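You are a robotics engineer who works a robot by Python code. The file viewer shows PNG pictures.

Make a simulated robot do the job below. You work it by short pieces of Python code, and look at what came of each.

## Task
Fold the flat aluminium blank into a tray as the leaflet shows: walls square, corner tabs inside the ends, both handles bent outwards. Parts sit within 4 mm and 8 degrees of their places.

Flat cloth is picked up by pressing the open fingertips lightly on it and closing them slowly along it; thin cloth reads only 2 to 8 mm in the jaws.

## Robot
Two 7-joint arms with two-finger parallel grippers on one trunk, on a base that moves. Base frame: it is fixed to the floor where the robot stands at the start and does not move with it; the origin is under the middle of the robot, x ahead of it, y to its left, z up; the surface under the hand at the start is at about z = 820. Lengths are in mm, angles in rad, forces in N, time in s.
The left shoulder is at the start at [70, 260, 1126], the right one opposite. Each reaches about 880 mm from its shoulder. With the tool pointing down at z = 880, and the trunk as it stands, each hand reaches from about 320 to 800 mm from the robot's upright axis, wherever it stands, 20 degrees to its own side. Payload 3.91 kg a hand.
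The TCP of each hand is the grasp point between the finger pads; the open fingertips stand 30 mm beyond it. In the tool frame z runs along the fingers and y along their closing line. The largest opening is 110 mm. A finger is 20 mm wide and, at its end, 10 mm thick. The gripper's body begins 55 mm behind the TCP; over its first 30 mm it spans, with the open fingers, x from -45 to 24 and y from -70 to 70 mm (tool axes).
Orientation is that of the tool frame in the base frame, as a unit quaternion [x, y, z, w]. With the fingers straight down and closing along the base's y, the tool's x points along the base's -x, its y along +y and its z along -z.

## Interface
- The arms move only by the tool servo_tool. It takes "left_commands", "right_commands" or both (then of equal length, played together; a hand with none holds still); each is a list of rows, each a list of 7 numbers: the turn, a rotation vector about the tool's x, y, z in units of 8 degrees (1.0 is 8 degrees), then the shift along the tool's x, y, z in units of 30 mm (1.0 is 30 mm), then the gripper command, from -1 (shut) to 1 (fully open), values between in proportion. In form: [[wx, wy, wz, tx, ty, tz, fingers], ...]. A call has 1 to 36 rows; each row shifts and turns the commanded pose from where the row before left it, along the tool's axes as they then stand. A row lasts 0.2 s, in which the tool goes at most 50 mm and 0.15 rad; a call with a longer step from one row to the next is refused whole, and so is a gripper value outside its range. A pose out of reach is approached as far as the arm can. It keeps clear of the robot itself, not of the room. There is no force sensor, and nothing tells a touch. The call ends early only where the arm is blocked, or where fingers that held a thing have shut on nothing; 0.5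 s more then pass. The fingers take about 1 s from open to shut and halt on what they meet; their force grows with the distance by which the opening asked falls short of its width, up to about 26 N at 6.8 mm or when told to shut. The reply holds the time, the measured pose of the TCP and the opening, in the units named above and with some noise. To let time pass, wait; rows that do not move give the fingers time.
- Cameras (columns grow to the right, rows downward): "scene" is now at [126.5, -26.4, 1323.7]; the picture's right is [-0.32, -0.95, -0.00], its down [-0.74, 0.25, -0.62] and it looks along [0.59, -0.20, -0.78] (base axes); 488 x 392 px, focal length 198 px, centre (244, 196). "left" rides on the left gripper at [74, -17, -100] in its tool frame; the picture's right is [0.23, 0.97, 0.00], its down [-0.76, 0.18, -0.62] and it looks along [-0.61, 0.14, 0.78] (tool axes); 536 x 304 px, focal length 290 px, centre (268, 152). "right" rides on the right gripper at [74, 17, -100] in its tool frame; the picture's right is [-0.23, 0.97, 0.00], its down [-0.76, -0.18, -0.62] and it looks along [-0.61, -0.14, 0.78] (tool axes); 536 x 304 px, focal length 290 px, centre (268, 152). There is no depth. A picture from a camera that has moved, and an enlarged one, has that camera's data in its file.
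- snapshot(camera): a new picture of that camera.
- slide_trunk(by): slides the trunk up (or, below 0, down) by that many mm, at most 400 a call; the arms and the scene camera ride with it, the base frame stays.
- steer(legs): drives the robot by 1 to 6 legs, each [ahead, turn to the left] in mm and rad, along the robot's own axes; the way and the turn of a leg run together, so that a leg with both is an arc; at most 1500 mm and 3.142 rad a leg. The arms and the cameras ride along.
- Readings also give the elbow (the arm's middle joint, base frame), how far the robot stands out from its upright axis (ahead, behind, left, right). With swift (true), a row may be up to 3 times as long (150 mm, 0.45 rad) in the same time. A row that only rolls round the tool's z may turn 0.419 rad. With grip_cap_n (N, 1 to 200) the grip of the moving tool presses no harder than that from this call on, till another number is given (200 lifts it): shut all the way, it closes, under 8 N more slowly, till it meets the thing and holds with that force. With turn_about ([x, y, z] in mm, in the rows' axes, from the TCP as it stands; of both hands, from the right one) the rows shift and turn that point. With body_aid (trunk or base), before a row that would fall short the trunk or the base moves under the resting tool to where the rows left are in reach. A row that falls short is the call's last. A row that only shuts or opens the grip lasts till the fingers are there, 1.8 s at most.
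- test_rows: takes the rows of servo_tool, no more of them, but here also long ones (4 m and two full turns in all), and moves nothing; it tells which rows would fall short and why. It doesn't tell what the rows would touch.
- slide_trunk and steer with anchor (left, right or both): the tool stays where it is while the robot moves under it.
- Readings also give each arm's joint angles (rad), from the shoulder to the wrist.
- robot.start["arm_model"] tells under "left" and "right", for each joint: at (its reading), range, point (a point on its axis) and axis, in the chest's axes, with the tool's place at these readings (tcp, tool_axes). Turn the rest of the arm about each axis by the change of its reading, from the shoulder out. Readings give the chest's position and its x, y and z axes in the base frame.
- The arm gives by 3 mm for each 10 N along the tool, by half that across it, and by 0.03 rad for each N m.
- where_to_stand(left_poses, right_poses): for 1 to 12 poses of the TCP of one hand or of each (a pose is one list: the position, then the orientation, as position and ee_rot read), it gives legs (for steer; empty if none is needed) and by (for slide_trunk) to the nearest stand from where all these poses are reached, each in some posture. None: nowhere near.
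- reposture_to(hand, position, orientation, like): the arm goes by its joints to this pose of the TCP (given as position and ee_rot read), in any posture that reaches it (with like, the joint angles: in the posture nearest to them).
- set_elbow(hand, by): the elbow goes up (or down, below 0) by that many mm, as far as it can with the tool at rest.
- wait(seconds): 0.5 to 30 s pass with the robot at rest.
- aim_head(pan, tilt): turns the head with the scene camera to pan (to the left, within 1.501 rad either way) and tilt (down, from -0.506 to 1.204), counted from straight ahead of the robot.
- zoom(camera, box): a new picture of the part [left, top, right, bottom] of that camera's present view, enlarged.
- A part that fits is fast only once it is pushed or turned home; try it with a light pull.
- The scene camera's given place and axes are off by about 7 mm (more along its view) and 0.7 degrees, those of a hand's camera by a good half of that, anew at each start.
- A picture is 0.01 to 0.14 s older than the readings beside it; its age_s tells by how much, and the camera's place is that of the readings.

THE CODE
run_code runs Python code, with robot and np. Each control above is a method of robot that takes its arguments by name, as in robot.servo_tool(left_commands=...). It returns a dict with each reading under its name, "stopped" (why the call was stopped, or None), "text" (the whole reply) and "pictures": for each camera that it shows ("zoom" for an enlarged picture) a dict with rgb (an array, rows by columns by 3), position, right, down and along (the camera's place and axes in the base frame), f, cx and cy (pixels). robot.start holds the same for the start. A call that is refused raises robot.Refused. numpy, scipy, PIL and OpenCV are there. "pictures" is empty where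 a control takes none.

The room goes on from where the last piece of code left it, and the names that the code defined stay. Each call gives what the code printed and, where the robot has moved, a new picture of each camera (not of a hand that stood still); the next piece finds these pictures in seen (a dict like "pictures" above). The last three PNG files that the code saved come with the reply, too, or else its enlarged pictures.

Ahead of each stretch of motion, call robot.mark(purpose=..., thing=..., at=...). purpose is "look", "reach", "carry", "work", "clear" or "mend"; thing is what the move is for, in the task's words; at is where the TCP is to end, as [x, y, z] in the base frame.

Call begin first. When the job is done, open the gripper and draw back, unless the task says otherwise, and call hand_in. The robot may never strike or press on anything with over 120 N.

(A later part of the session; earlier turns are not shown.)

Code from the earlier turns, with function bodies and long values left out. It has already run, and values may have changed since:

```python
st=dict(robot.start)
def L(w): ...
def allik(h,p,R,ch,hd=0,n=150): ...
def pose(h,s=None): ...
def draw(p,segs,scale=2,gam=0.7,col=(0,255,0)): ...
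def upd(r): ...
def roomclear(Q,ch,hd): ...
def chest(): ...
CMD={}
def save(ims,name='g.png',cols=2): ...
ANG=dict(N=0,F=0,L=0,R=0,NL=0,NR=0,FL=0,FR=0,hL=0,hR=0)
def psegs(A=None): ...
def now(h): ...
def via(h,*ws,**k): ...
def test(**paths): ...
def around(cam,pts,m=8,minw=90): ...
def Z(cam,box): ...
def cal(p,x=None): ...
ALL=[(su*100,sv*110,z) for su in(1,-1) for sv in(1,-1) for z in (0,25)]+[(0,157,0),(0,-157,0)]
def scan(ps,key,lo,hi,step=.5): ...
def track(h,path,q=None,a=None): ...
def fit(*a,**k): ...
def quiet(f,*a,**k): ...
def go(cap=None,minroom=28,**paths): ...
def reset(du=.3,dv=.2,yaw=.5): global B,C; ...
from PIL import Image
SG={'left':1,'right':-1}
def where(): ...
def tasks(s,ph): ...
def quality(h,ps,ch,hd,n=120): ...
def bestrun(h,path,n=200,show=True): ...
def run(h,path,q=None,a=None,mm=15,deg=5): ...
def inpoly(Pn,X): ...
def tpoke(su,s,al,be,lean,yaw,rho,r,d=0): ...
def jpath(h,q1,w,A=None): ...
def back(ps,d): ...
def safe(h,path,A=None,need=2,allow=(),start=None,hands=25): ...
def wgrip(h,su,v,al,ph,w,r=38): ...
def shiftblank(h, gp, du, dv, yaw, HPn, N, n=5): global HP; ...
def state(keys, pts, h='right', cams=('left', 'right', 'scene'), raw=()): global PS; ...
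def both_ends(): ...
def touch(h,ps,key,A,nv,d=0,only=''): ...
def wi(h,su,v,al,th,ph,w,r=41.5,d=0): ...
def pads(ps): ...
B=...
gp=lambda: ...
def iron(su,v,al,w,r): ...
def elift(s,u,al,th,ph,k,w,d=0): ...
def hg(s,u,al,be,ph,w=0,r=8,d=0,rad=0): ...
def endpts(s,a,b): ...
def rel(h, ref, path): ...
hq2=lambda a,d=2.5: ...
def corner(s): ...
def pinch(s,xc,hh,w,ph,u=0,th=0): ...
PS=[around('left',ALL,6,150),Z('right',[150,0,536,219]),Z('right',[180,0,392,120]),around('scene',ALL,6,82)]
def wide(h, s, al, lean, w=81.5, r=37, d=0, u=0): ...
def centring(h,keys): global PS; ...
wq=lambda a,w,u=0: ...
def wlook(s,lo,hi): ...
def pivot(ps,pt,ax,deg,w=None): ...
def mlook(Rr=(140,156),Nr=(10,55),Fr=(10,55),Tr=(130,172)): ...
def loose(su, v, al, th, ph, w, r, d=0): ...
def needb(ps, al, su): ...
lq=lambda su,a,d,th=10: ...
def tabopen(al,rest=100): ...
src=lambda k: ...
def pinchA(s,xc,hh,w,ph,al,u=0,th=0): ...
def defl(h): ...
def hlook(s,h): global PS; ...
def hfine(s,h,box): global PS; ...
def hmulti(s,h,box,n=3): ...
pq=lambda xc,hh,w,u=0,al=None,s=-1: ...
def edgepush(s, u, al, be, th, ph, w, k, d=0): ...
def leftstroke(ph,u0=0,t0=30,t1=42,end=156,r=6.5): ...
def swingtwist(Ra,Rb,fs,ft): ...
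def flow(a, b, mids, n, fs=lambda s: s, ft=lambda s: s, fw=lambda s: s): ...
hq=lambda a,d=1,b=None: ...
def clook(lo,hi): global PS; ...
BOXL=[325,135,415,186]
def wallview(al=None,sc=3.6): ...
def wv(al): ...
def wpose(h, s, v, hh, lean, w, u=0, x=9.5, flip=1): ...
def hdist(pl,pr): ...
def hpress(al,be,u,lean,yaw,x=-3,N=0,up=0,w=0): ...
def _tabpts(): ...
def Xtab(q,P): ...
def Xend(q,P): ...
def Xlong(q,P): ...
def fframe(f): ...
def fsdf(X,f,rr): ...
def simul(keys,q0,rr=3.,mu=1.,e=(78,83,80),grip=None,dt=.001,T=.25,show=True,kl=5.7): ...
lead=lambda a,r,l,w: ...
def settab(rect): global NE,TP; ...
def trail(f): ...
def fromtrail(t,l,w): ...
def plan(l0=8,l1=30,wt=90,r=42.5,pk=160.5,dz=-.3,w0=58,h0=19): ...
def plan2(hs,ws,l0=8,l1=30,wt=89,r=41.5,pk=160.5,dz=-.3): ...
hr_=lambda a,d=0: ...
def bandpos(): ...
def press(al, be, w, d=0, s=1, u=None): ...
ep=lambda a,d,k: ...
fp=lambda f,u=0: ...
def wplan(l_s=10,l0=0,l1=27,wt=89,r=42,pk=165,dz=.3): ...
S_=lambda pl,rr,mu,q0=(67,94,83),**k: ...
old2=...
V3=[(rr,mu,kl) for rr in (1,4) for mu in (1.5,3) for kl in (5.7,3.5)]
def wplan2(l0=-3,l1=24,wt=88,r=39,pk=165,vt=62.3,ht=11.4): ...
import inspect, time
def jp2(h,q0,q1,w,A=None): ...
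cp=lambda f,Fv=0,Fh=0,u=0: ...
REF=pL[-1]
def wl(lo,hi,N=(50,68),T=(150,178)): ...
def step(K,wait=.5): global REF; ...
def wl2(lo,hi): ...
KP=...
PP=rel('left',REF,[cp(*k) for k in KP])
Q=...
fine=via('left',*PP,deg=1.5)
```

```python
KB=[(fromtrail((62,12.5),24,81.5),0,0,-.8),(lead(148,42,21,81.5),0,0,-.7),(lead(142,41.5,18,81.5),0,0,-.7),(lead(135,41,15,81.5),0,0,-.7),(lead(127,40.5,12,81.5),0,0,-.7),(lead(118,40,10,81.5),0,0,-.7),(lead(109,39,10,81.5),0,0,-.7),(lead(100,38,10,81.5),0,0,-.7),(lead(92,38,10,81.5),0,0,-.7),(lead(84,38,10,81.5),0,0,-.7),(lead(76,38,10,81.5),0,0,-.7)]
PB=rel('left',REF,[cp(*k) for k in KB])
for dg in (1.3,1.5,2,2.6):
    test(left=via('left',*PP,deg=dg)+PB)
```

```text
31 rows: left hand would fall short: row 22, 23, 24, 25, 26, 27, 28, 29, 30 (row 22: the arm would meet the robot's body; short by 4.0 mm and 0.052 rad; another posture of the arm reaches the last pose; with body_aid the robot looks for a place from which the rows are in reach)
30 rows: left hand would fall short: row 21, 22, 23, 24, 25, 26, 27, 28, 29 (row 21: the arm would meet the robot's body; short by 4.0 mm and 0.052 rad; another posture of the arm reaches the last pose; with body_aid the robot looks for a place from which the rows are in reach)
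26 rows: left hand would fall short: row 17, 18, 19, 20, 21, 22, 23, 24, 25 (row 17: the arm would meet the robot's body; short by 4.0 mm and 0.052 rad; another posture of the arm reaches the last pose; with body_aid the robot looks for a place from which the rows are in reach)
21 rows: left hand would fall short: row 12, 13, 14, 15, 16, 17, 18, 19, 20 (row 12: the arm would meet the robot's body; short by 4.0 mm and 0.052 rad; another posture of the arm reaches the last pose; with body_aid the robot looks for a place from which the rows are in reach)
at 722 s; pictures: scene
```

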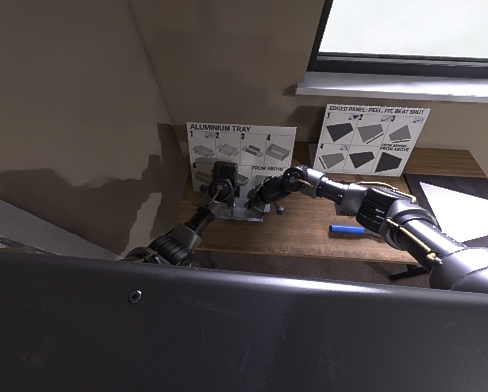

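```python
fw_=[lead(a,r_,l,w) for a,r_,l,w in ((83,37,10,81.5),(100,37,10,81.5),(116,37,8,81.5),(132,37,5,81.5),(144,37,3,81.5),(157,39,0,84.3),(161,39,0,87.2),(165.5,39,0,87))]
def ret(l1=9,w1=90,w2=93,vt=61.8):
    return [fromtrail((63.5,10.8),l1/2,87),fromtrail((vt,11.5),l1,87),fromtrail((vt,13.3),l1,w1),fromtrail((vt,15.5),l1,w2),fromtrail((vt+.5,18.5),l1,w2),fromtrail((vt+1,19.5),l1,82),lead(146,43,l1-2,82),lead(135,40,5,82),lead(120,39,6,82),lead(95,38,8,82)]
print([round(180-np.degrees(np.arctan2(f[1],84.1-f[0])),1) for f in ret()])
for kw in (dict(w1=87,w2=87),dict(w1=90,w2=90),dict(w1=90,w2=93),dict(w1=90,w2=93,l1=4,vt=63)):
    print(kw,[S_(fw_+ret(**kw),rr,mu,kl=kl) for rr,mu,kl in V3])
print(simul(fw_+ret(),(67,94,83),rr=1,mu=1.5,kl=3.5,dt=.0005,e=(78,83,72)))
```

```text
[np.float64(162.7), np.float64(160.6), np.float64(158.4), np.float64(155.8), np.float64(152.1), np.float64(150.7), np.float64(145.9), np.float64(134.8), np.float64(119.5), np.float64(94.0)]
{'w1': 87, 'w2': 87} ['61i', '34o', '60i', '33o', '39o', '38o', '38o', '38o']
{'w1': 90, 'w2': 90} ['60i', '47i', '57i', '34o', '60i', '38o', '58i', '38o']
{'w1': 90, 'w2': 93} ['59i', '49i', '56i', '34o', '59i', '38o', '56i', '38o']
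{'w1': 90, 'w2': 93, 'l1': 4, 'vt': 63} ['59i', '36o', '56i', '36o', '59i', '39o', '56i', '39o']
[78.4 35.8 10.  81.5] N 68.1 tab 111.3 wall 99.1 {'fe': 15, 'te': 9} F [-28.  13.] Mw 49 corner [33.1 74.  16.8]
[68.5 32.8  8.  81.5] N 64.8 tab 137.0 wall 115.1 {'ft': 1, 'fe': 12, 'root': 4, 'te': 7} F [-29.  -1.] Mw 112 corner [39.5 65.3 15.2]
[59.9 27.2  5.  81.5] N 59.1 tab 150.2 wall 130.8 {'fe': 14, 'root': 45} F [-29.  -5.] Mw 106 corner [44.9 62.1 13.9]
[54.6 21.6  3.  81.5] N 56.9 tab 159.9 wall 143.0 {'fe': 11, 'root': 24} F [-19. -14.] Mw 106 corner [48.4 60.4 12.1]
[48.5 15.1  0.  84.3] N 56.9 tab 163.7 wall 156.3 {'ft': 7, 'fe': 7} F [-34. -21.] Mw 108 corner [49.7 60.  11.3]
[47.5 12.6  0.  87.2] N 56.9 tab 170.0 wall 160.4 {'ft': 8, 'fe': 6} F [-16. -37.] Mw 68 corner [51.8 59.4  9.9]
[46.5  9.7  0.  87. ] N 56.9 tab 173.5 wall 164.9 {'ft': 11, 'fe': 6} F [-14. -48.] Mw 70 corner [53.  59.2  9.2]
[44.6 12.3  4.5 87. ] N 56.9 tab 172.1 wall 162.3 {'ft': 6, 'fe': 4} F [-28.  -3.] Mw -60 corner [52.5 59.2  9.5]
[43.  14.5  9.  87. ] N 56.9 tab 171.0 wall 160.2 {'ft': 6, 'fe': 4} F [-31.  -2.] Mw -55 corner [52.1 59.3  9.7]
[43.  16.3  9.  90. ] N 54.6 tab 170.1 wall 158.1 {'ft': 7, 'fe': 3} F [-8.  4.] Mw -59 corner [52.3 59.3  9.8]
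[43.  18.5  9.  93. ] N 51.2 tab 167.5 wall 155.5 {'ft': 6, 'fe': 3} F [-10.   3.] Mw -61 corner [52.1 59.6 10.3]
[43.5 21.5  9.  93. ] N 48.8 tab 160.9 wall 151.8 {'ft': 4, 'fe': 3, 'te': 1} F [-13.   2.] Mw -64 corner [50.6 60.3 11.9]
[44.  22.5  9.  82. ] N 48.8 tab 159.5 wall 150.4 {'fe': 3, 'te': 8} F [-3. -5.] Mw -57 corner [50.2 60.5 12.3]
[48.8 23.9  7.  82. ] N 48.8 tab 157.0 wall 145.6 {'fe': 3, 'root': 9, 'te': 1} F [  4. -11.] Mw -72 corner [49.4 60.9 12.9]
[56.3 28.   5.  82. ] N 48.8 tab 147.4 wall 134.5 {'fe': 4, 'root': 11} F [  3. -12.] Mw -102 corner [46.8 62.7 15.2]
[65.2 33.4  6.  82. ] N 50.9 tab 131.9 wall 119.8 {'fe': 2, 'te': 2} F [-1. -6.] Mw -118 corner [42.5 66.8 18.1]
[81.5 37.2  8.  82. ] N 59.9 tab 111.1 wall 101.3 {'te': 0} F [0. 0.] Mw -96 corner [35.8 74.1 19. ]
(np.float64(48.8), array([ 59.9, 111.1, 101.3]), 'inside')
at 722 s; pictures: none, as the robot has not moved
```

```python
def ret2(l1=8,v1=55.5,h0=11.7,h1=13,w=87,wc=81.5,dv=0,dh=.5):
    return [(46.5-dv,h0,l1,w),((46.5-dv+v1)/2,(h0+h1)/2,l1,w),(v1,h1,l1,w),(v1+.3,h1+dh,l1,wc),lead(147,34,l1,wc),lead(135,36,l1,wc),lead(120,37,l1,wc),lead(95,38,8,wc)]
t0=time.time()
print('old',[S_(old2,rr,mu,(68,94,85),kl=kl) for rr,mu,kl in V3])
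for kw in (dict(),dict(l1=0,h0=9.8),dict(h1=13.8),dict(v1=54,h1=14),dict(dv=3,h0=12.8,h1=13.5)):
    print(kw,[S_(fw_+ret2(**kw),rr,mu,kl=kl) for rr,mu,kl in V3])
print(time.time()-t0)
```

```text
old ['56i', '50i', '36o', '36o', '60i', '55i', '60i', '38o']
{} ['60i', '57i', '61i', '41o', '61i', '55i', '59i', '41o']
{'l1': 0, 'h0': 9.8} ['60i', '54i', '56i', '33o', '60i', '45o', '36o', '27o']
{'h1': 13.8} ['60i', '56i', '60i', '40o', '61i', '53i', '56i', '36o']
{'v1': 54, 'h1': 14} ['61i', '56i', '60i', '38o', '61i', '44o', '56i', '34o']
{'dv': 3, 'h0': 12.8, 'h1': 13.5} ['60i', '57i', '60i', '40o', '61i', '54i', '58i', '32o']
164.04740238189697
at 722 s; pictures: none, as the robot has not moved
```

```python
import io,contextlib
def simtail(keys,n=9,**k):
    b=io.StringIO()
    with contextlib.redirect_stdout(b): r_=simul(keys,(67,94,83),dt=.0005,e=(78,83,72),**k)
    print('\n'.join(b.getvalue().strip().split('\n')[-n:-2]));print(r_)
simtail(fw_+ret2(),rr=1,mu=3,kl=3.5);simtail(fw_+ret2(),rr=4,mu=3,kl=3.5);simtail(fw_+ret2(),rr=4,mu=1.5,kl=3.5);simtail(fw_+ret2(),rr=4,mu=.8,kl=5.7)
z=Z('left',[120,40,230,130]);z2=Z('left',[320,75,450,170]);z3=Z('right',[BOXL[0]+40,BOXL[1]-8,BOXL[2]+40,BOXL[3]+10]);save([np.hstack([draw(z,[],1.8,gam=.6)[:540],draw(z2,[],1.8,gam=.6)[:540]]),draw(z3,[],2.4,gam=.6)],'g.png',1)
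```

```text
[46.5  9.7  0.  87. ] N 59.2 tab 174.3 wall 165.0 {'ft': 12, 'fe': 5} F [-33. -81.] Mw 70 corner [52.9 59.1  9.1]
[46.5 11.7  8.  87. ] N 59.2 tab 174.2 wall 162.3 {'ft': 11, 'fe': 3} F [-47. -61.] Mw -61 corner [52.8 59.1  9.1]
[51.  12.4  8.  87. ] N 58.3 tab 172.4 wall 159.0 {'ft': 8, 'fe': 5} F [ 60. -21.] Mw -128 corner [52.4 59.2  9.5]
[55.5 13.   8.  87. ] N 52.4 tab 167.3 wall 155.0 {'ft': 10, 'fe': 4} F [ 74. -33.] Mw -60 corner [51.8 59.6 10.4]
[55.8 13.5  8.  81.5] N 52.9 tab 162.2 wall 154.1 {'ft': 2, 'fe': 3, 'te': 7} F [  2. -16.] Mw -45 corner [50.1 60.1 11.6]
[56.  18.4  8.  81.5] N 47.1 tab 150.7 wall 148.5 {'ft': 3, 'root': 7, 'te': 1} F [-12.   7.] Mw -76 corner [48.1 62.  14.5]
[59.1 25.2  8.  81.5] N 42.5 tab 132.1 wall 137.8 {'ft': 2, 'root': 9} F [-5.  4.] Mw -94 corner [45.4 66.8 18.9]
(np.float64(41.2), array([ 44.6,  94.5, 119.3]), 'outside')
[46.5  9.7  0.  87. ] N 60.2 tab 172.7 wall 164.7 {'ft': 8, 'fe': 6} F [-24. -57.] Mw 70 corner [52.1 59.2  9.5]
[46.5 11.7  8.  87. ] N 60.3 tab 172.5 wall 162.1 {'ft': 7, 'fe': 5} F [-27. -37.] Mw -61 corner [52.1 59.2  9.5]
[51.  12.4  8.  87. ] N 56.4 tab 168.4 wall 159.0 {'ft': 9, 'fe': 3} F [ 68. -28.] Mw -62 corner [51.4 59.5 10.3]
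[55.5 13.   8.  87. ] N 45.1 tab 159.0 wall 154.7 {'ft': 21, 'fe': 5} F [132. -75.] Mw -59 corner [50.9 60.6 12.3]
[55.8 13.5  8.  81.5] N 49.7 tab 154.8 wall 153.8 {'ft': 24, 'fe': 3} F [ 95. -89.] Mw -54 corner [48.6 61.2 13.4]
[56.  18.4  8.  81.5] N 41.2 tab 143.4 wall 146.2 {'ft': 4, 'fe': 3} F [-19.  11.] Mw -76 corner [48.1 63.6 16.4]
[59.1 25.2  8.  81.5] N 41.1 tab 126.5 wall 134.5 {'ft': 1, 'root': 9} F [-4.  2.] Mw -95 corner [44.9 68.5 20.1]
(np.float64(40.9), array([ 44.7,  92. , 118.1]), 'outside')
[46.5  9.7  0.  87. ] N 57.1 tab 171.0 wall 164.8 {'ft': 8, 'fe': 6} F [-13. -40.] Mw 70 corner [52.1 59.3  9.7]
[46.5 11.7  8.  87. ] N 57.1 tab 170.9 wall 162.1 {'ft': 7, 'fe': 5} F [-18. -24.] Mw -61 corner [52.  59.3  9.8]
[51.  12.4  8.  87. ] N 56.7 tab 168.8 wall 158.9 {'ft': 8, 'fe': 4} F [ 28. -19.] Mw -65 corner [51.4 59.4 10.2]
[55.5 13.   8.  87. ] N 54.6 tab 165.8 wall 154.7 {'ft': 8, 'fe': 5} F [ 32. -23.] Mw -60 corner [50.8 59.7 10.8]
[55.8 13.5  8.  81.5] N 54.6 tab 163.7 wall 153.8 {'fe': 3, 'te': 9} F [-2. -6.] Mw -54 corner [50.2 59.9 11.3]
[56.  18.4  8.  81.5] N 54.6 tab 160.6 wall 146.1 {'fe': 4, 'root': 12} F [-15.  -0.] Mw -79 corner [49.2 60.3 12. ]
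[59.1 25.2  8.  81.5] N 54.6 tab 150.8 wall 134.0 {'fe': 4, 'root': 17} F [-13.   4.] Mw -98 corner [46.2 62.  14.1]
(np.float64(54.6), array([ 61.1, 111.1, 100.9]), 'inside')
[46.5  9.7  0.  87. ] N 61.0 tab 173.0 wall 164.8 {'ft': 9, 'fe': 6} F [-10. -31.] Mw 70 corner [52.1 59.2  9.5]
[46.5 11.7  8.  87. ] N 61.0 tab 172.9 wall 162.1 {'ft': 7, 'fe': 4} F [-10. -15.] Mw -60 corner [52.1 59.2  9.5]
[51.  12.4  8.  87. ] N 61.0 tab 171.4 wall 158.9 {'ft': 7, 'fe': 4} F [ 12. -15.] Mw -66 corner [51.5 59.3  9.8]
[55.5 13.   8.  87. ] N 61.0 tab 169.8 wall 154.8 {'ft': 7, 'fe': 5} F [ 13. -17.] Mw -64 corner [51.  59.4 10.1]
[55.8 13.5  8.  81.5] N 61.0 tab 167.4 wall 153.7 {'fe': 3, 'root': 3, 'te': 6} F [-3. -7.] Mw -55 corner [50.1 59.6 10.6]
[56.  18.4  8.  81.5] N 60.9 tab 164.7 wall 146.1 {'fe': 3, 'root': 18} F [-8. -3.] Mw -78 corner [49.2 59.8 11.1]
[59.1 25.2  8.  81.5] N 60.9 tab 156.1 wall 134.0 {'fe': 4, 'root': 26} F [-9.  0.] Mw -97 corner [46.3 61.  12.7]
(np.float64(60.9), array([ 63.9, 113.5, 101.1]), 'inside')
at 722 s; pictures: g.png
```

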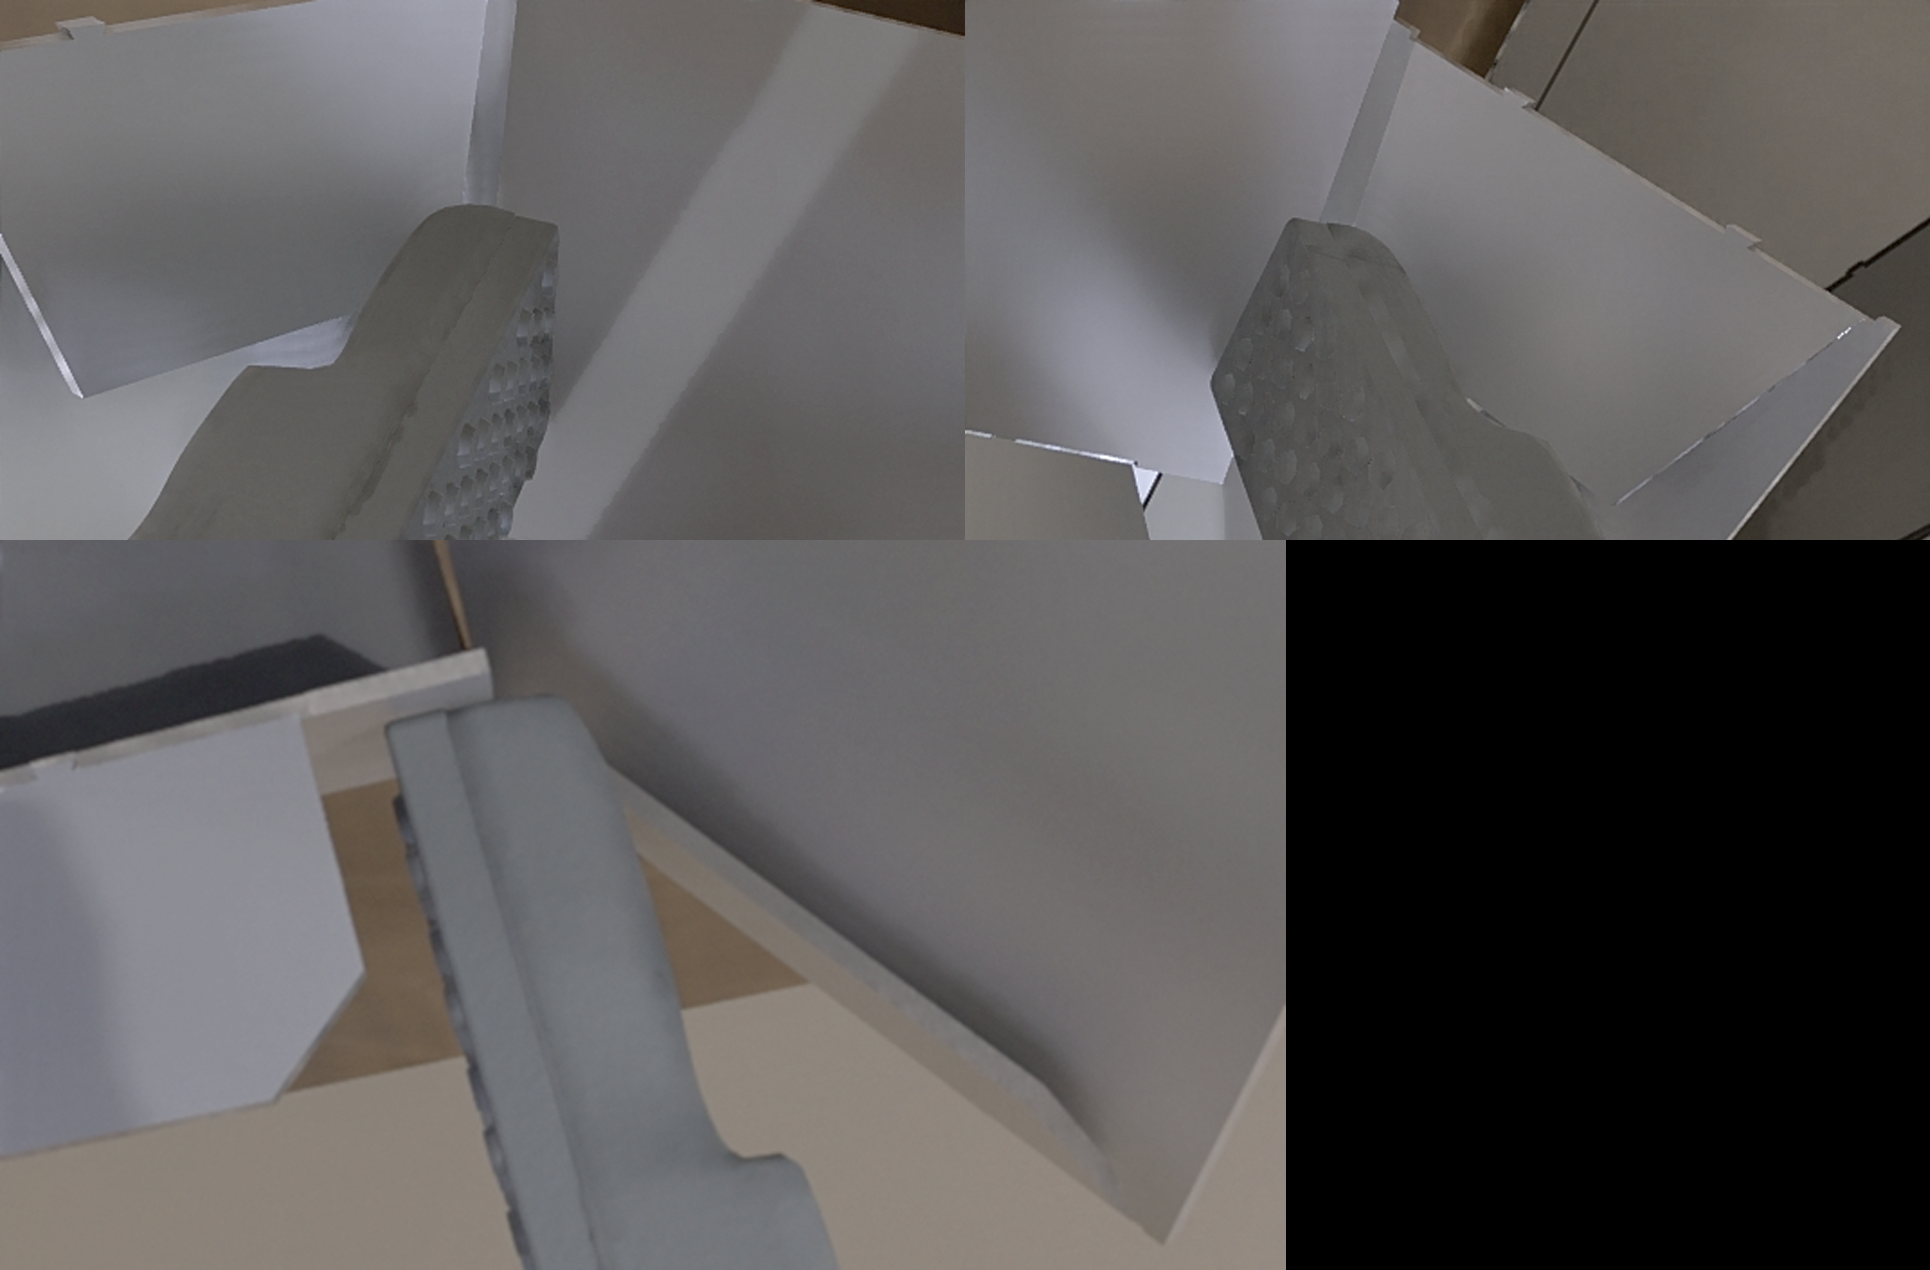

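```python
test(left=rel('left',REF,[cp((46.2,10,8,88),0,0,-1.4),cp((57,12.5,8,88),0,0,-1.2),cp(lead(135,36,8,82)),cp(lead(110,36,8,82)),cp(lead(80,36,8,82))]))
step([((46.2,8.5,4,88),0,0,-1.5),((46.8,10,8,88),0,0,-1.4),((49,10.7,8,88),0,0,-1.3),((51,11.3,8,88),0,0,-1.2)],wait=.5)
def wl3(lo,hi,T=(155,178),N=(44,66)):
    o=wl(lo,hi,T=T,N=N);im=np.array(Image.open('g.png'))
    z=Z('left',[120,40,230,130]);z2=Z('left',[320,75,450,170]);z3=Z('right',[BOXL[0]+40,BOXL[1]-8,BOXL[2]+40,BOXL[3]+10])
    save([im[:374],np.hstack([draw(z,[],1.8,gam=.6)[:540],draw(z2,[],1.8,gam=.6)[:540]]),np.hstack([draw(z3,[],1.8,gam=.6)[:540],im[374:914,965:1930]])],'g.png',1);return o
o=wl3(155,166)
```

```text
5 rows: left hand would fall short: row 3, 4, 5 (row 3: the arm would meet the robot's body; short by 13.0 mm and 0.0 rad; another posture of the arm reaches the last pose; with body_aid the robot looks for a place from which the rows are in reach)
STOPPED stopped in row 3 (left hand): the arm was blocked; the commanded pose is now the measured one
{'stopped in row 3 (left hand)': 'the arm was blocked; the commanded pose is now the measured one'}
Traceback (most recent call last):
  File "code300", line 2, in <module>
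    step([((46.2,8.5,4,88),0,0,-1.5),((46.8,10,8,88),0,0,-1.4),((49,10.7,8,88),0,0,-1.3),((51,11.3,8,88),0,0,-1.2)],wait=.5)
    ~~~~^^^^^^^^^^^^^^^^^^^^^^^^^^^^^^^^^^^^^^^^^^^^^^^^^^^^^^^^^^^^^^^^^^^^^^^^^^^^^^^^^^^^^^^^^^^^^^^^^^^^^^^^^^^^^^^^^^^^
  File "code290", line 3, in step
    P_=[cp(*k) for k in K];go(left=rel('left',REF,P_));REF=P_[-1]
                           ~~^^^^^^^^^^^^^^^^^^^^^^^^^
  File "code51", line 11, in go
    return _go(cap,**paths)
  File "code44", line 12, in go
    if r['stopped']: raise RuntimeError(r['text'])
                     ^^^^^^^^^^^^^^^^^^^^^^^^^^^^^
RuntimeError: t: 724.4
left_position: [498.3, -105.3, 891.0]
left_ee_rot: [0.831, 0.555, -0.016, 0.01]
left_gripper_width: 86.3
left_joint angles: [0.298, -0.131, -0.335, 1.395, 0.098, -1.707, -1.312]
left_elbow: [267.8, 107.6, 1067.2]
right_position: [465.6, -182.3, 882.3]
right_ee_rot: [-0.434, 0.866, 0.103, 0.225]
right_gripper_width: 0.0
right_joint angles: [0.846, 0.234, -1.405, 1.29, -0.799, -0.408, 0.895]
right_elbow: [205.3, -426.5, 1168.1]
left joints allow a turn about the tool's z of: [1.396, -1.745]
trunk travel left (down, up): [-925.0, 15.0]
robot x, y, heading: [1.7, 1.1, -0.393]
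stands out: [559.0, 284.0, 324.0, 393.0]
chest position: [-0.3, -0.7, 1413.7]
chest axes: [[0.9253, -0.3792, 0.0002], [0.3792, 0.9253, 0.0003], [-0.0003, -0.0002, 1.0]]
head pan, tilt: [0.079, 1.052]
stopped in row 3 (left hand): the arm was blocked; the commanded pose is now the measured one
at 724 s; pictures: scene
```

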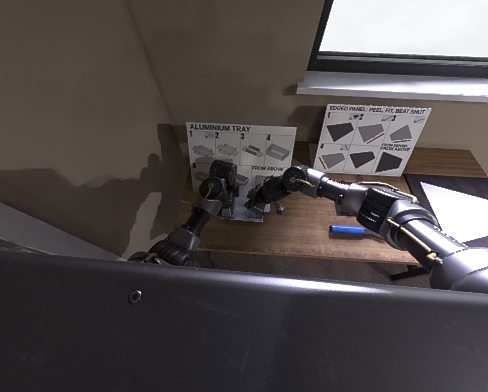

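```python
for h in ('left','right'): CMD[h]=pose(h)
t,R=pose('left');print('lean',np.degrees(np.arctan2(*(B.T@R[:,2])[1:]*[-1,-1])).round(1),(B.T@R).round(3))
o=wl3(155,168)
```

```text
lean 2.2 [[ 0.01  1.   -0.  ]
 [ 1.   -0.01 -0.04]
 [-0.04 -0.   -1.  ]]
Traceback (most recent call last):
  File "code301", line 3, in <module>
    o=wl3(155,168)
      ^^^
NameError: name 'wl3' is not defined
at 724 s; pictures: none, as the robot has not moved
```

```python
def wl3(lo,hi,T=(155,178),N=(44,66)):
    o=wl(lo,hi,T=T,N=N);im=np.array(Image.open('g.png'))
    z=Z('left',[120,40,230,130]);z2=Z('left',[320,75,450,170]);z3=Z('right',[BOXL[0]+40,BOXL[1]-8,BOXL[2]+40,BOXL[3]+10])
    save([im[:374],np.hstack([draw(z,[],1.8,gam=.6)[:540],draw(z2,[],1.8,gam=.6)[:540]]),np.hstack([draw(z3,[],1.8,gam=.6)[:540],im[374:914,965:1930]])],'g.png',1);return o
o=wl3(155,168)
```

```text
scan L [(167.0, 0.524), (161.0, 0.389)]
scan NL [(165.0, 0.537), (169.0, 0.535), (161.0, 0.524)]
scan FL [(162.0, 0.131), (164.0, 0.126)]
scan N [(56.0, 0.604), (52.0, 0.388), (65.0, 0.283)]
scan F [(54.0, 0.208), (58.0, 0.195)]
(array([ 9.7, -1.3, -0.3]), -1.4) {'L': 166.8, 'NL': 171.8, 'FL': 144.6, 'N': 54.1, 'F': 47.2} hand off [ 0.46  0.32 -0.35] t None
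{'L': 166.3, 'hL': 76.0} true tip middle [ 0.4 55.7  9.9] off [ 0.4 -0.  -0.3] w 86.3
left tip read-cmd: blank axes [ 0. -0.  0.] tool axes [-0.  0. -0.] turn [0. 0. 0.] w 86.3 88 chest [-0.0003, -0.0002, 1.0] -0.3792 [1.7, 1.1, -0.393]
right tip read-cmd: blank axes [-0. -0.  0.] tool axes [-0.  0. -0.] turn [0. 0. 0.] w 0.0 0.0 chest [-0.0003, -0.0002, 1.0] -0.3792 [1.7, 1.1, -0.393]
lead [ 0.5 46.3 10.2] r 39.4 al 164.8 trail [ 0.4 65.2  9.5]
tab corners [-52.6  58.6   9. ] [46.  62.8 15.8]
at 724 s; pictures: g.png
```

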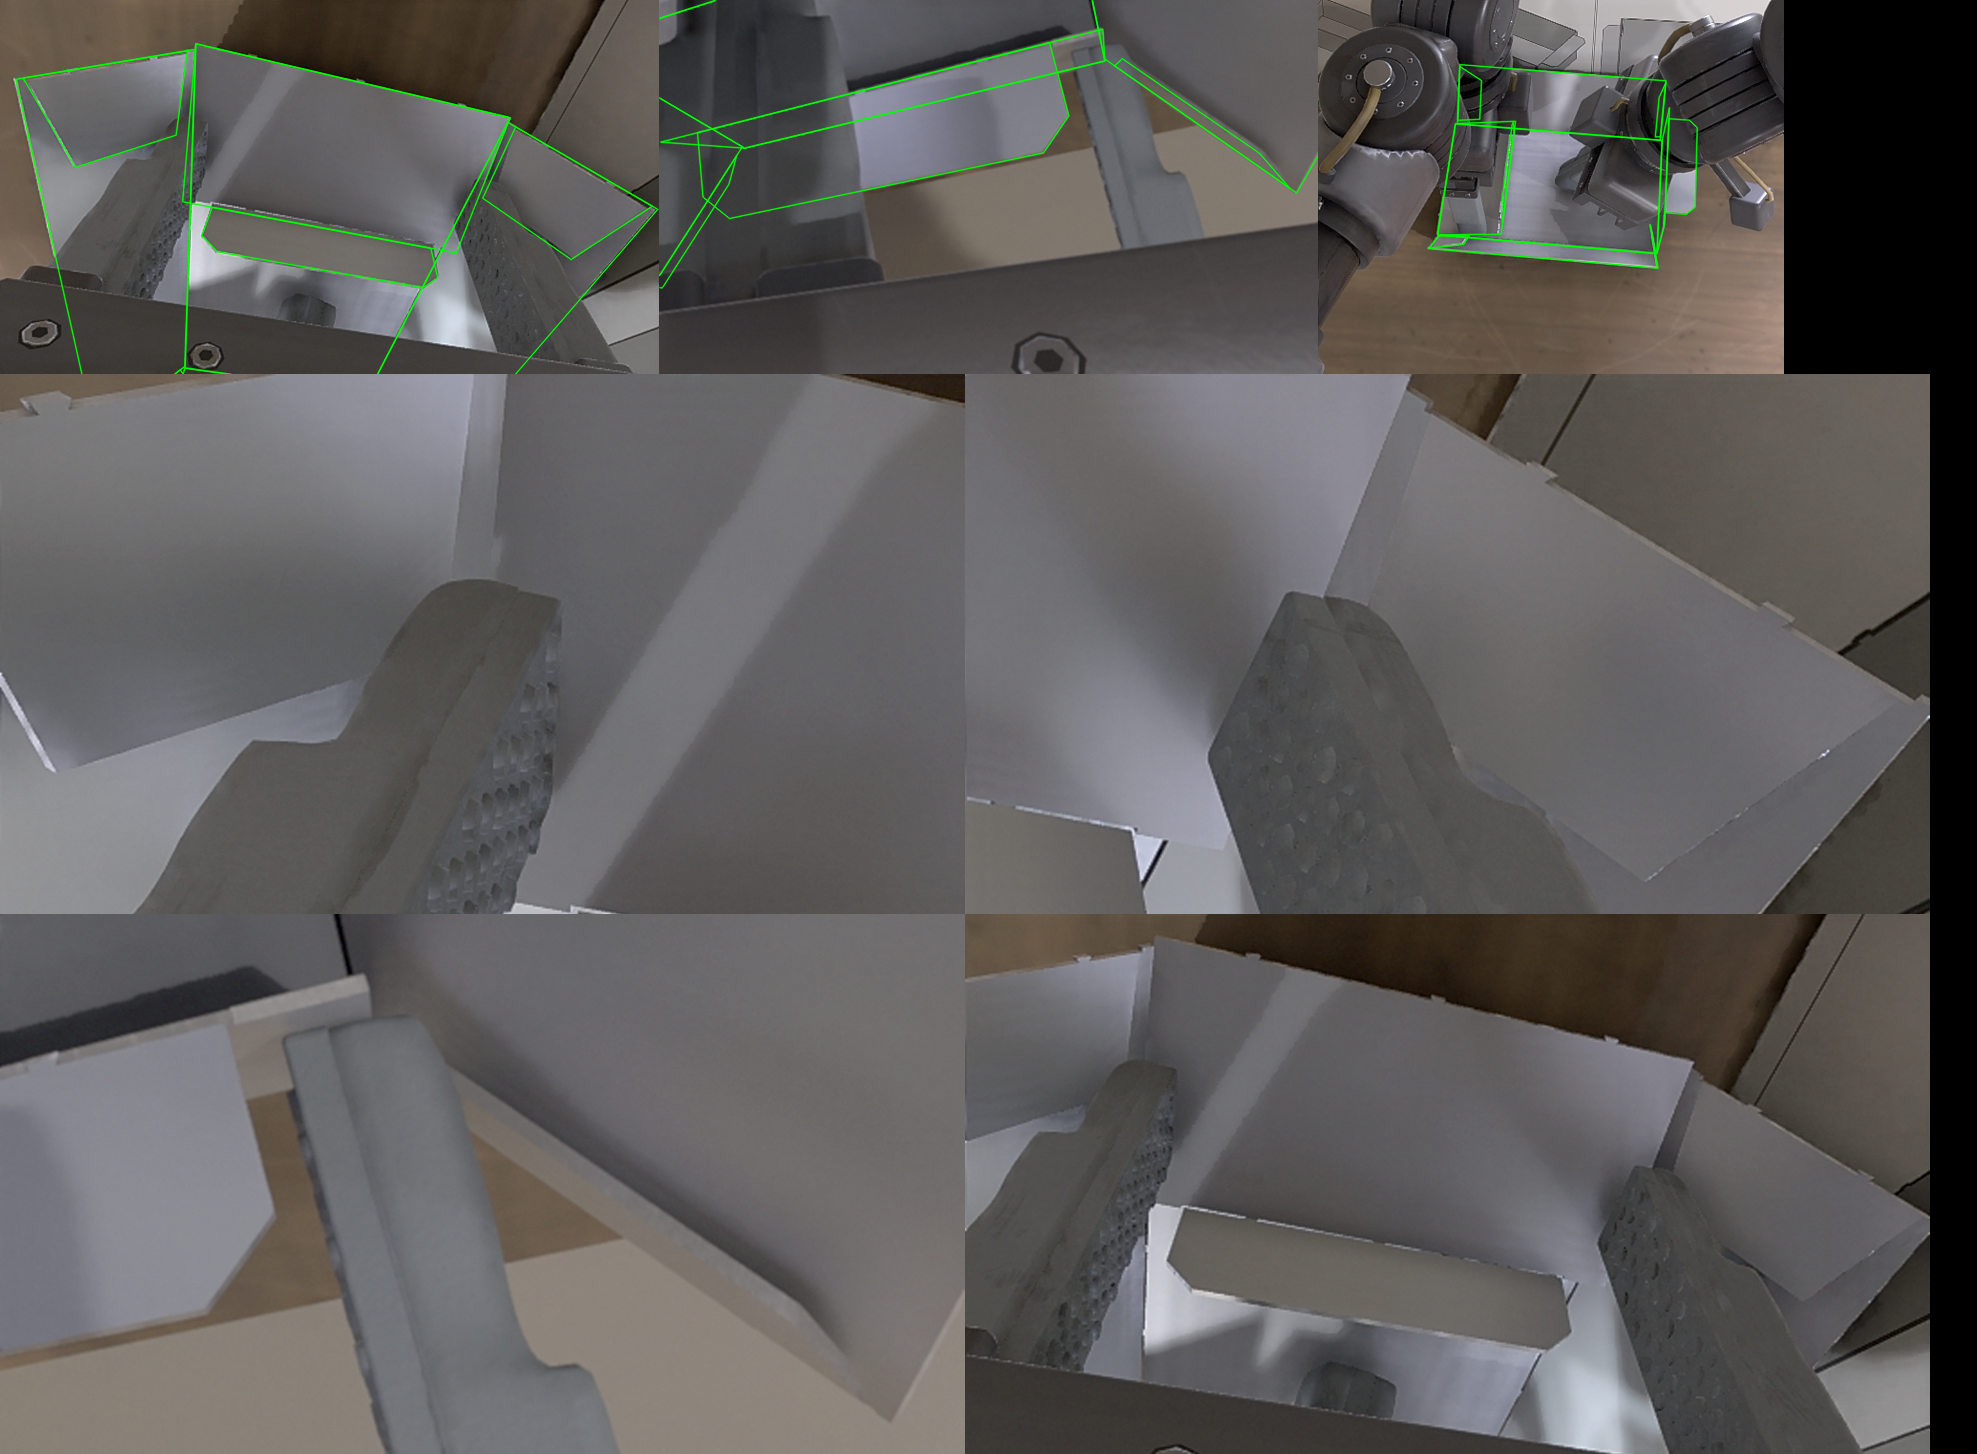

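```python
reset(9.7,-1,-1.2);ANG.update(FL=174,F=52,NL=172,N=54,L=166.5)
REF=cp((46.3,10.2,2.2,88))
for l in (0,2.2,4,5,6,7):
    print(l,end=' ');test(left=rel('left',REF,[cp((46.3,11,l,88)),cp((57,13,l,88)),cp(lead(135,36,l,82)),cp(lead(110,36,l,82)),cp(lead(80,36,l,82))]))
am=robot.start['arm_model']['left'];print(np.round(am['point']),np.round(am['axis'],2),am['at'],am['tcp'])
save([draw(Z('scene',[100,140,320,290]),[],3,gam=.6)],'g.png',1)
```

```text
0 5 rows: every row is in reach
2.2 5 rows: every row is in reach
4 5 rows: every row is in reach
5 5 rows: every row is in reach
6 5 rows: every row is in reach
7 5 rows: left hand would fall short: row 1 (row 1: the arm would meet the robot's body; short by 2.0 mm and 0.052 rad; another posture of the arm reaches the last pose; with body_aid the robot looks for a place from which the rows are in reach)
[[ 70. 188.   0.]
 [ 70. 260.   0.]
 [125. 246.  98.]
 [273. 194. 314.]
 [440.  40. 259.]
 [510.  30. 226.]
 [510.  30. 171.]] [[ 0.   -1.    0.  ]
 [-0.87  0.    0.49]
 [-0.49  0.12 -0.87]
 [ 0.61  0.75 -0.24]
 [-0.43  0.06 -0.9 ]
 [ 0.14  0.99 -0.  ]
 [-0.    0.    1.  ]] [2.63021, -0.122, -2.43142, 1.47707, -0.58853, 1.12661, -2.99987] [509.8, 30.3, 35.8]
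at 724 s; pictures: scene, g.png
```

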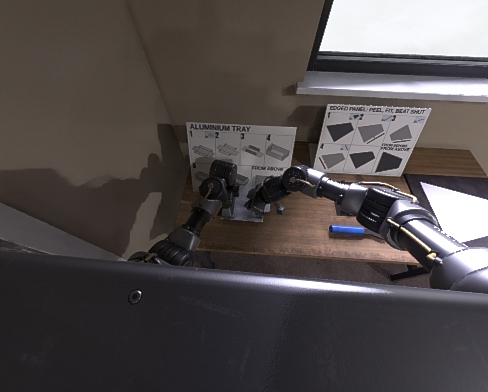

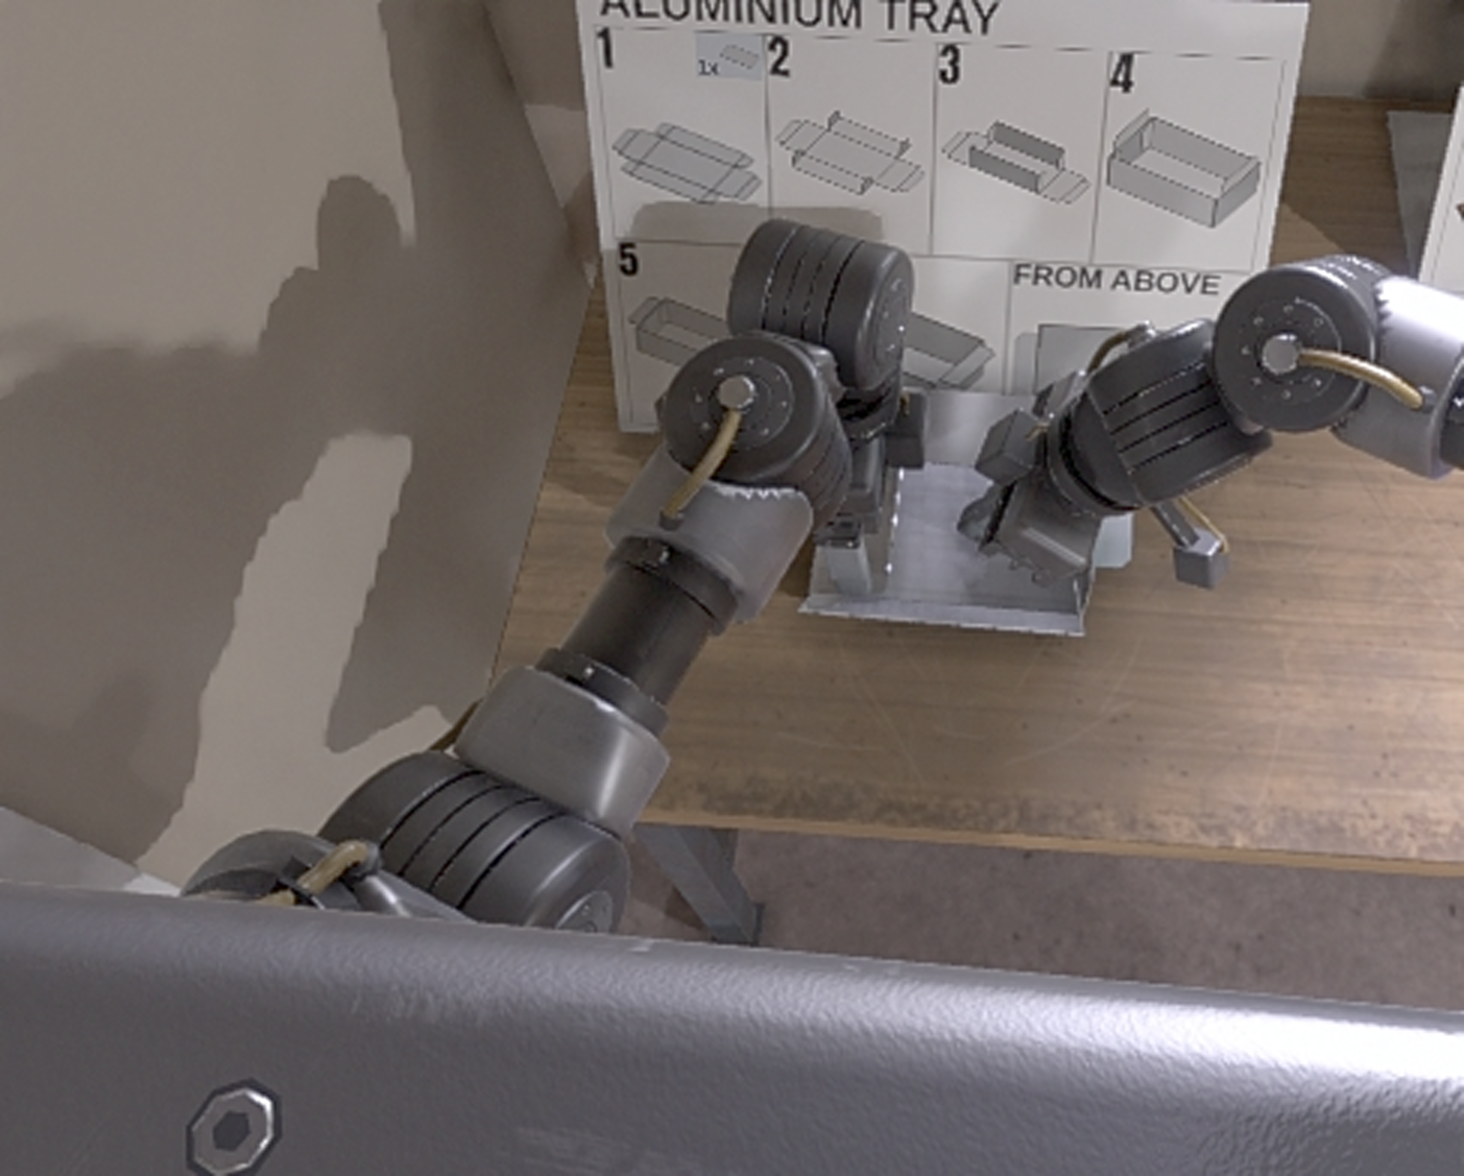

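```python
fw_=fw_[:8]+[lead(166.5,39.4,2,86.5)]
def ret3(v1=55,h1=14,w1=87,w2=87,l=1.5,wc=81.5):
    return [(47,10,l,87),((47+v1)/2,(10+h1-1)/2,l,w1),(v1-.5,h1-1,l,w2),(v1,h1,l,w2),(v1,h1+.5,l,wc),lead(147,34,l,wc),lead(135,36,l,wc),lead(120,37,5,wc),lead(95,38,8,wc)]
V4=[(3,mu,kl) for mu in (.3,.9,1.6) for kl in (4,2.8)]
for kw in (dict(),dict(w2=90),dict(v1=53,h1=15,w2=90),dict(v1=50,h1=16.5,w1=88.5,w2=91.5)):
    print(kw,[S_(fw_+ret3(**kw),rr,mu,kl=kl) for rr,mu,kl in V4])
simtail(fw_+ret3(w2=90),n=14,rr=3,mu=.3,kl=4)
```

```text
{} ['58i', '52i', '57i', '42o', '45o', '36o']
{'w2': 90} ['57i', '51i', '56i', '42o', '45o', '32o']
{'v1': 53, 'h1': 15, 'w2': 90} ['58i', '44o', '56i', '41o', '43o', '27o']
{'v1': 50, 'h1': 16.5, 'w1': 88.5, 'w2': 91.5} ['58i', '44o', '54i', '42o', '37o', '33o']
[54.6 21.6  3.  81.5] N 58.4 tab 160.5 wall 142.5 {'fe': 12, 'root': 26} F [-14. -18.] Mw 100 corner [48.3 60.3 12. ]
[48.5 15.1  0.  84.3] N 58.4 tab 165.0 wall 156.3 {'fe': 4, 'te': 5} F [-5. -6.] Mw 111 corner [49.8 59.8 11. ]
[47.5 12.6  0.  87.2] N 58.5 tab 169.0 wall 160.2 {'ft': 9, 'fe': 6} F [ -7. -24.] Mw 68 corner [51.1 59.4 10.2]
[46.5  9.7  0.  87. ] N 58.5 tab 172.5 wall 164.8 {'ft': 9, 'fe': 6} F [ -7. -24.] Mw 70 corner [52.4 59.2  9.5]
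[46.   9.1  2.  86.5] N 58.5 tab 173.2 wall 165.9 {'ft': 10, 'fe': 6} F [ -7. -25.] Mw 54 corner [52.6 59.2  9.3]
[47.  10.   1.5 87. ] N 58.5 tab 172.8 wall 164.3 {'ft': 7, 'fe': 4} F [  2. -13.] Mw -57 corner [52.5 59.2  9.4]
[51.  11.5  1.5 87. ] N 58.5 tab 170.7 wall 160.1 {'ft': 7, 'fe': 4} F [  4. -15.] Mw -66 corner [51.8 59.3  9.8]
[54.5 13.   1.5 90. ] N 57.1 tab 170.7 wall 155.4 {'ft': 8, 'fe': 4} F [  3. -16.] Mw -70 corner [52.  59.3  9.8]
[55.  14.   1.5 90. ] N 57.1 tab 169.6 wall 153.4 {'ft': 7, 'fe': 4} F [  1. -13.] Mw -58 corner [51.6 59.4 10. ]
[55.  14.5  1.5 81.5] N 57.1 tab 164.9 wall 152.5 {'fe': 5, 'te': 7} F [-6. -9.] Mw -58 corner [50.  59.8 11.1]
[56.  18.4  1.5 81.5] N 57.1 tab 162.1 wall 146.0 {'fe': 4, 'root': 14} F [-5. -6.] Mw -81 corner [49.1 60.1 11.7]
[59.1 25.2  1.5 81.5] N 57.1 tab 152.8 wall 134.1 {'fe': 3, 'root': 20} F [-6. -3.] Mw -98 corner [46.2 61.6 13.6]
(np.float64(57.1), array([ 62.2, 112.5, 101.3]), 'inside')
at 724 s; pictures: none, as the robot has not moved
```

```python
t,R=pose('right');print('holder tip',L(t+R@[9.5,0,29.8]).round(1))
dH=R@((R.T@np.array([0,0,-30.]))*[.15,.15,.3]);pR=[(CMD['right'][0]+dH*k,CMD['right'][1],0) for k in (.35,.7,1,1,1)]
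P_=[cp(f,0,0,u) for f,u in (((46.3,10.4,2,88),.2),((46.3,10.7,1.7,88),.4),((46.5,11,1.5,88),.5),((48,11.5,1.5,88),.5),((49.5,12,1.5,88),.5))]
robot.mark(purpose='work',thing='left end wall: let it rise past the corner tabs',at=fp(lead(140,36,2,82))[0].tolist())
go(left=rel('left',REF,P_),right=pR);REF=P_[-1];upd(robot.wait(seconds=.5))
def wl(lo,hi,N=(50,68),T=(150,178)):
    global PS
    PS=[around(c_,endpts(1,140,76) if c_!='scene' else ALL,6,82 if c_=='scene' else 150) for c_ in ('left','right','scene')]
    for k,(a,b) in dict(L=(lo,hi),N=N,F=N).items(): ANG[k]=quiet(scan,PS,k,a,b,1)
    ks_=('L','N','F','NL','FL');quiet(fit,PS,ks_[:3],rng_mm=(3,2,1.5));quiet(fit,PS,ks_,rng_mm=(1.2,1,.8))
    print(where(),{k:round(ANG[k],1) for k in ks_});f_=lambda p:1.23 if p['cam']!='scene' else .955
    save([draw(cal(p),psegs(),f_(p)) for p in PS],'g.png',3);im0=np.array(Image.open('g.png'))
    o2,ims=centring('left',('L','hL'));defl('left');defl('right');t,R=pose('left');tp=CMD['left'][0]+30*CMD['left'][1][:,2]+B@o2
    ld=L(tp+R@[-9.5*SG['left'],0,0]);tr=L(tp-R@[-9.5*SG['left'],0,0]);print('lead',ld.round(1),'r',np.hypot(ld[1]-84.1,ld[2]+.75).round(1),'al',np.degrees(np.arctan2(ld[2]+.75,ld[1]-84.1)).round(1)+1,'trail',tr.round(1))
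    save([im0,np.hstack([ims[0],draw(PS[0],[],1.8,gam=.7)])],'g.png',1);return o2
o=wl3(157,168,N=(44,62))
```

```text
holder tip [  1.5 -21.5   0.7]
(array([ 9.8, -0.9, -0.3]), -1.1) {'L': 166.6, 'N': 53.9, 'F': 50.9, 'NL': 170.7, 'FL': 172.4}
{'L': 166.1, 'hL': 75.5} true tip middle [-0.1 55.7 10.2] off [-0.7 -2.9 -1.8] w 86.0
left tip read-cmd: blank axes [-0.9 -2.9 -1.5] tool axes [-2.9 -0.9  1.6] turn [-0.2 -0.4 -0.2] w 86.0 88 chest [-0.0021, -0.0004, 1.0] -0.3794 [1.7, 1.1, -0.393]
right tip read-cmd: blank axes [-0.5 -1.8  7.8] tool axes [-2.1 -0.1 -7.7] turn [ 0.  -0.4 -0.1] w 0.0 0 chest [-0.0021, -0.0004, 1.0] -0.3794 [1.7, 1.1, -0.393]
lead [-0.  46.2 10.5] r 39.6 al 164.5 trail [-0.1 65.1  9.9]
at 726 s; pictures: scene, g.png
```

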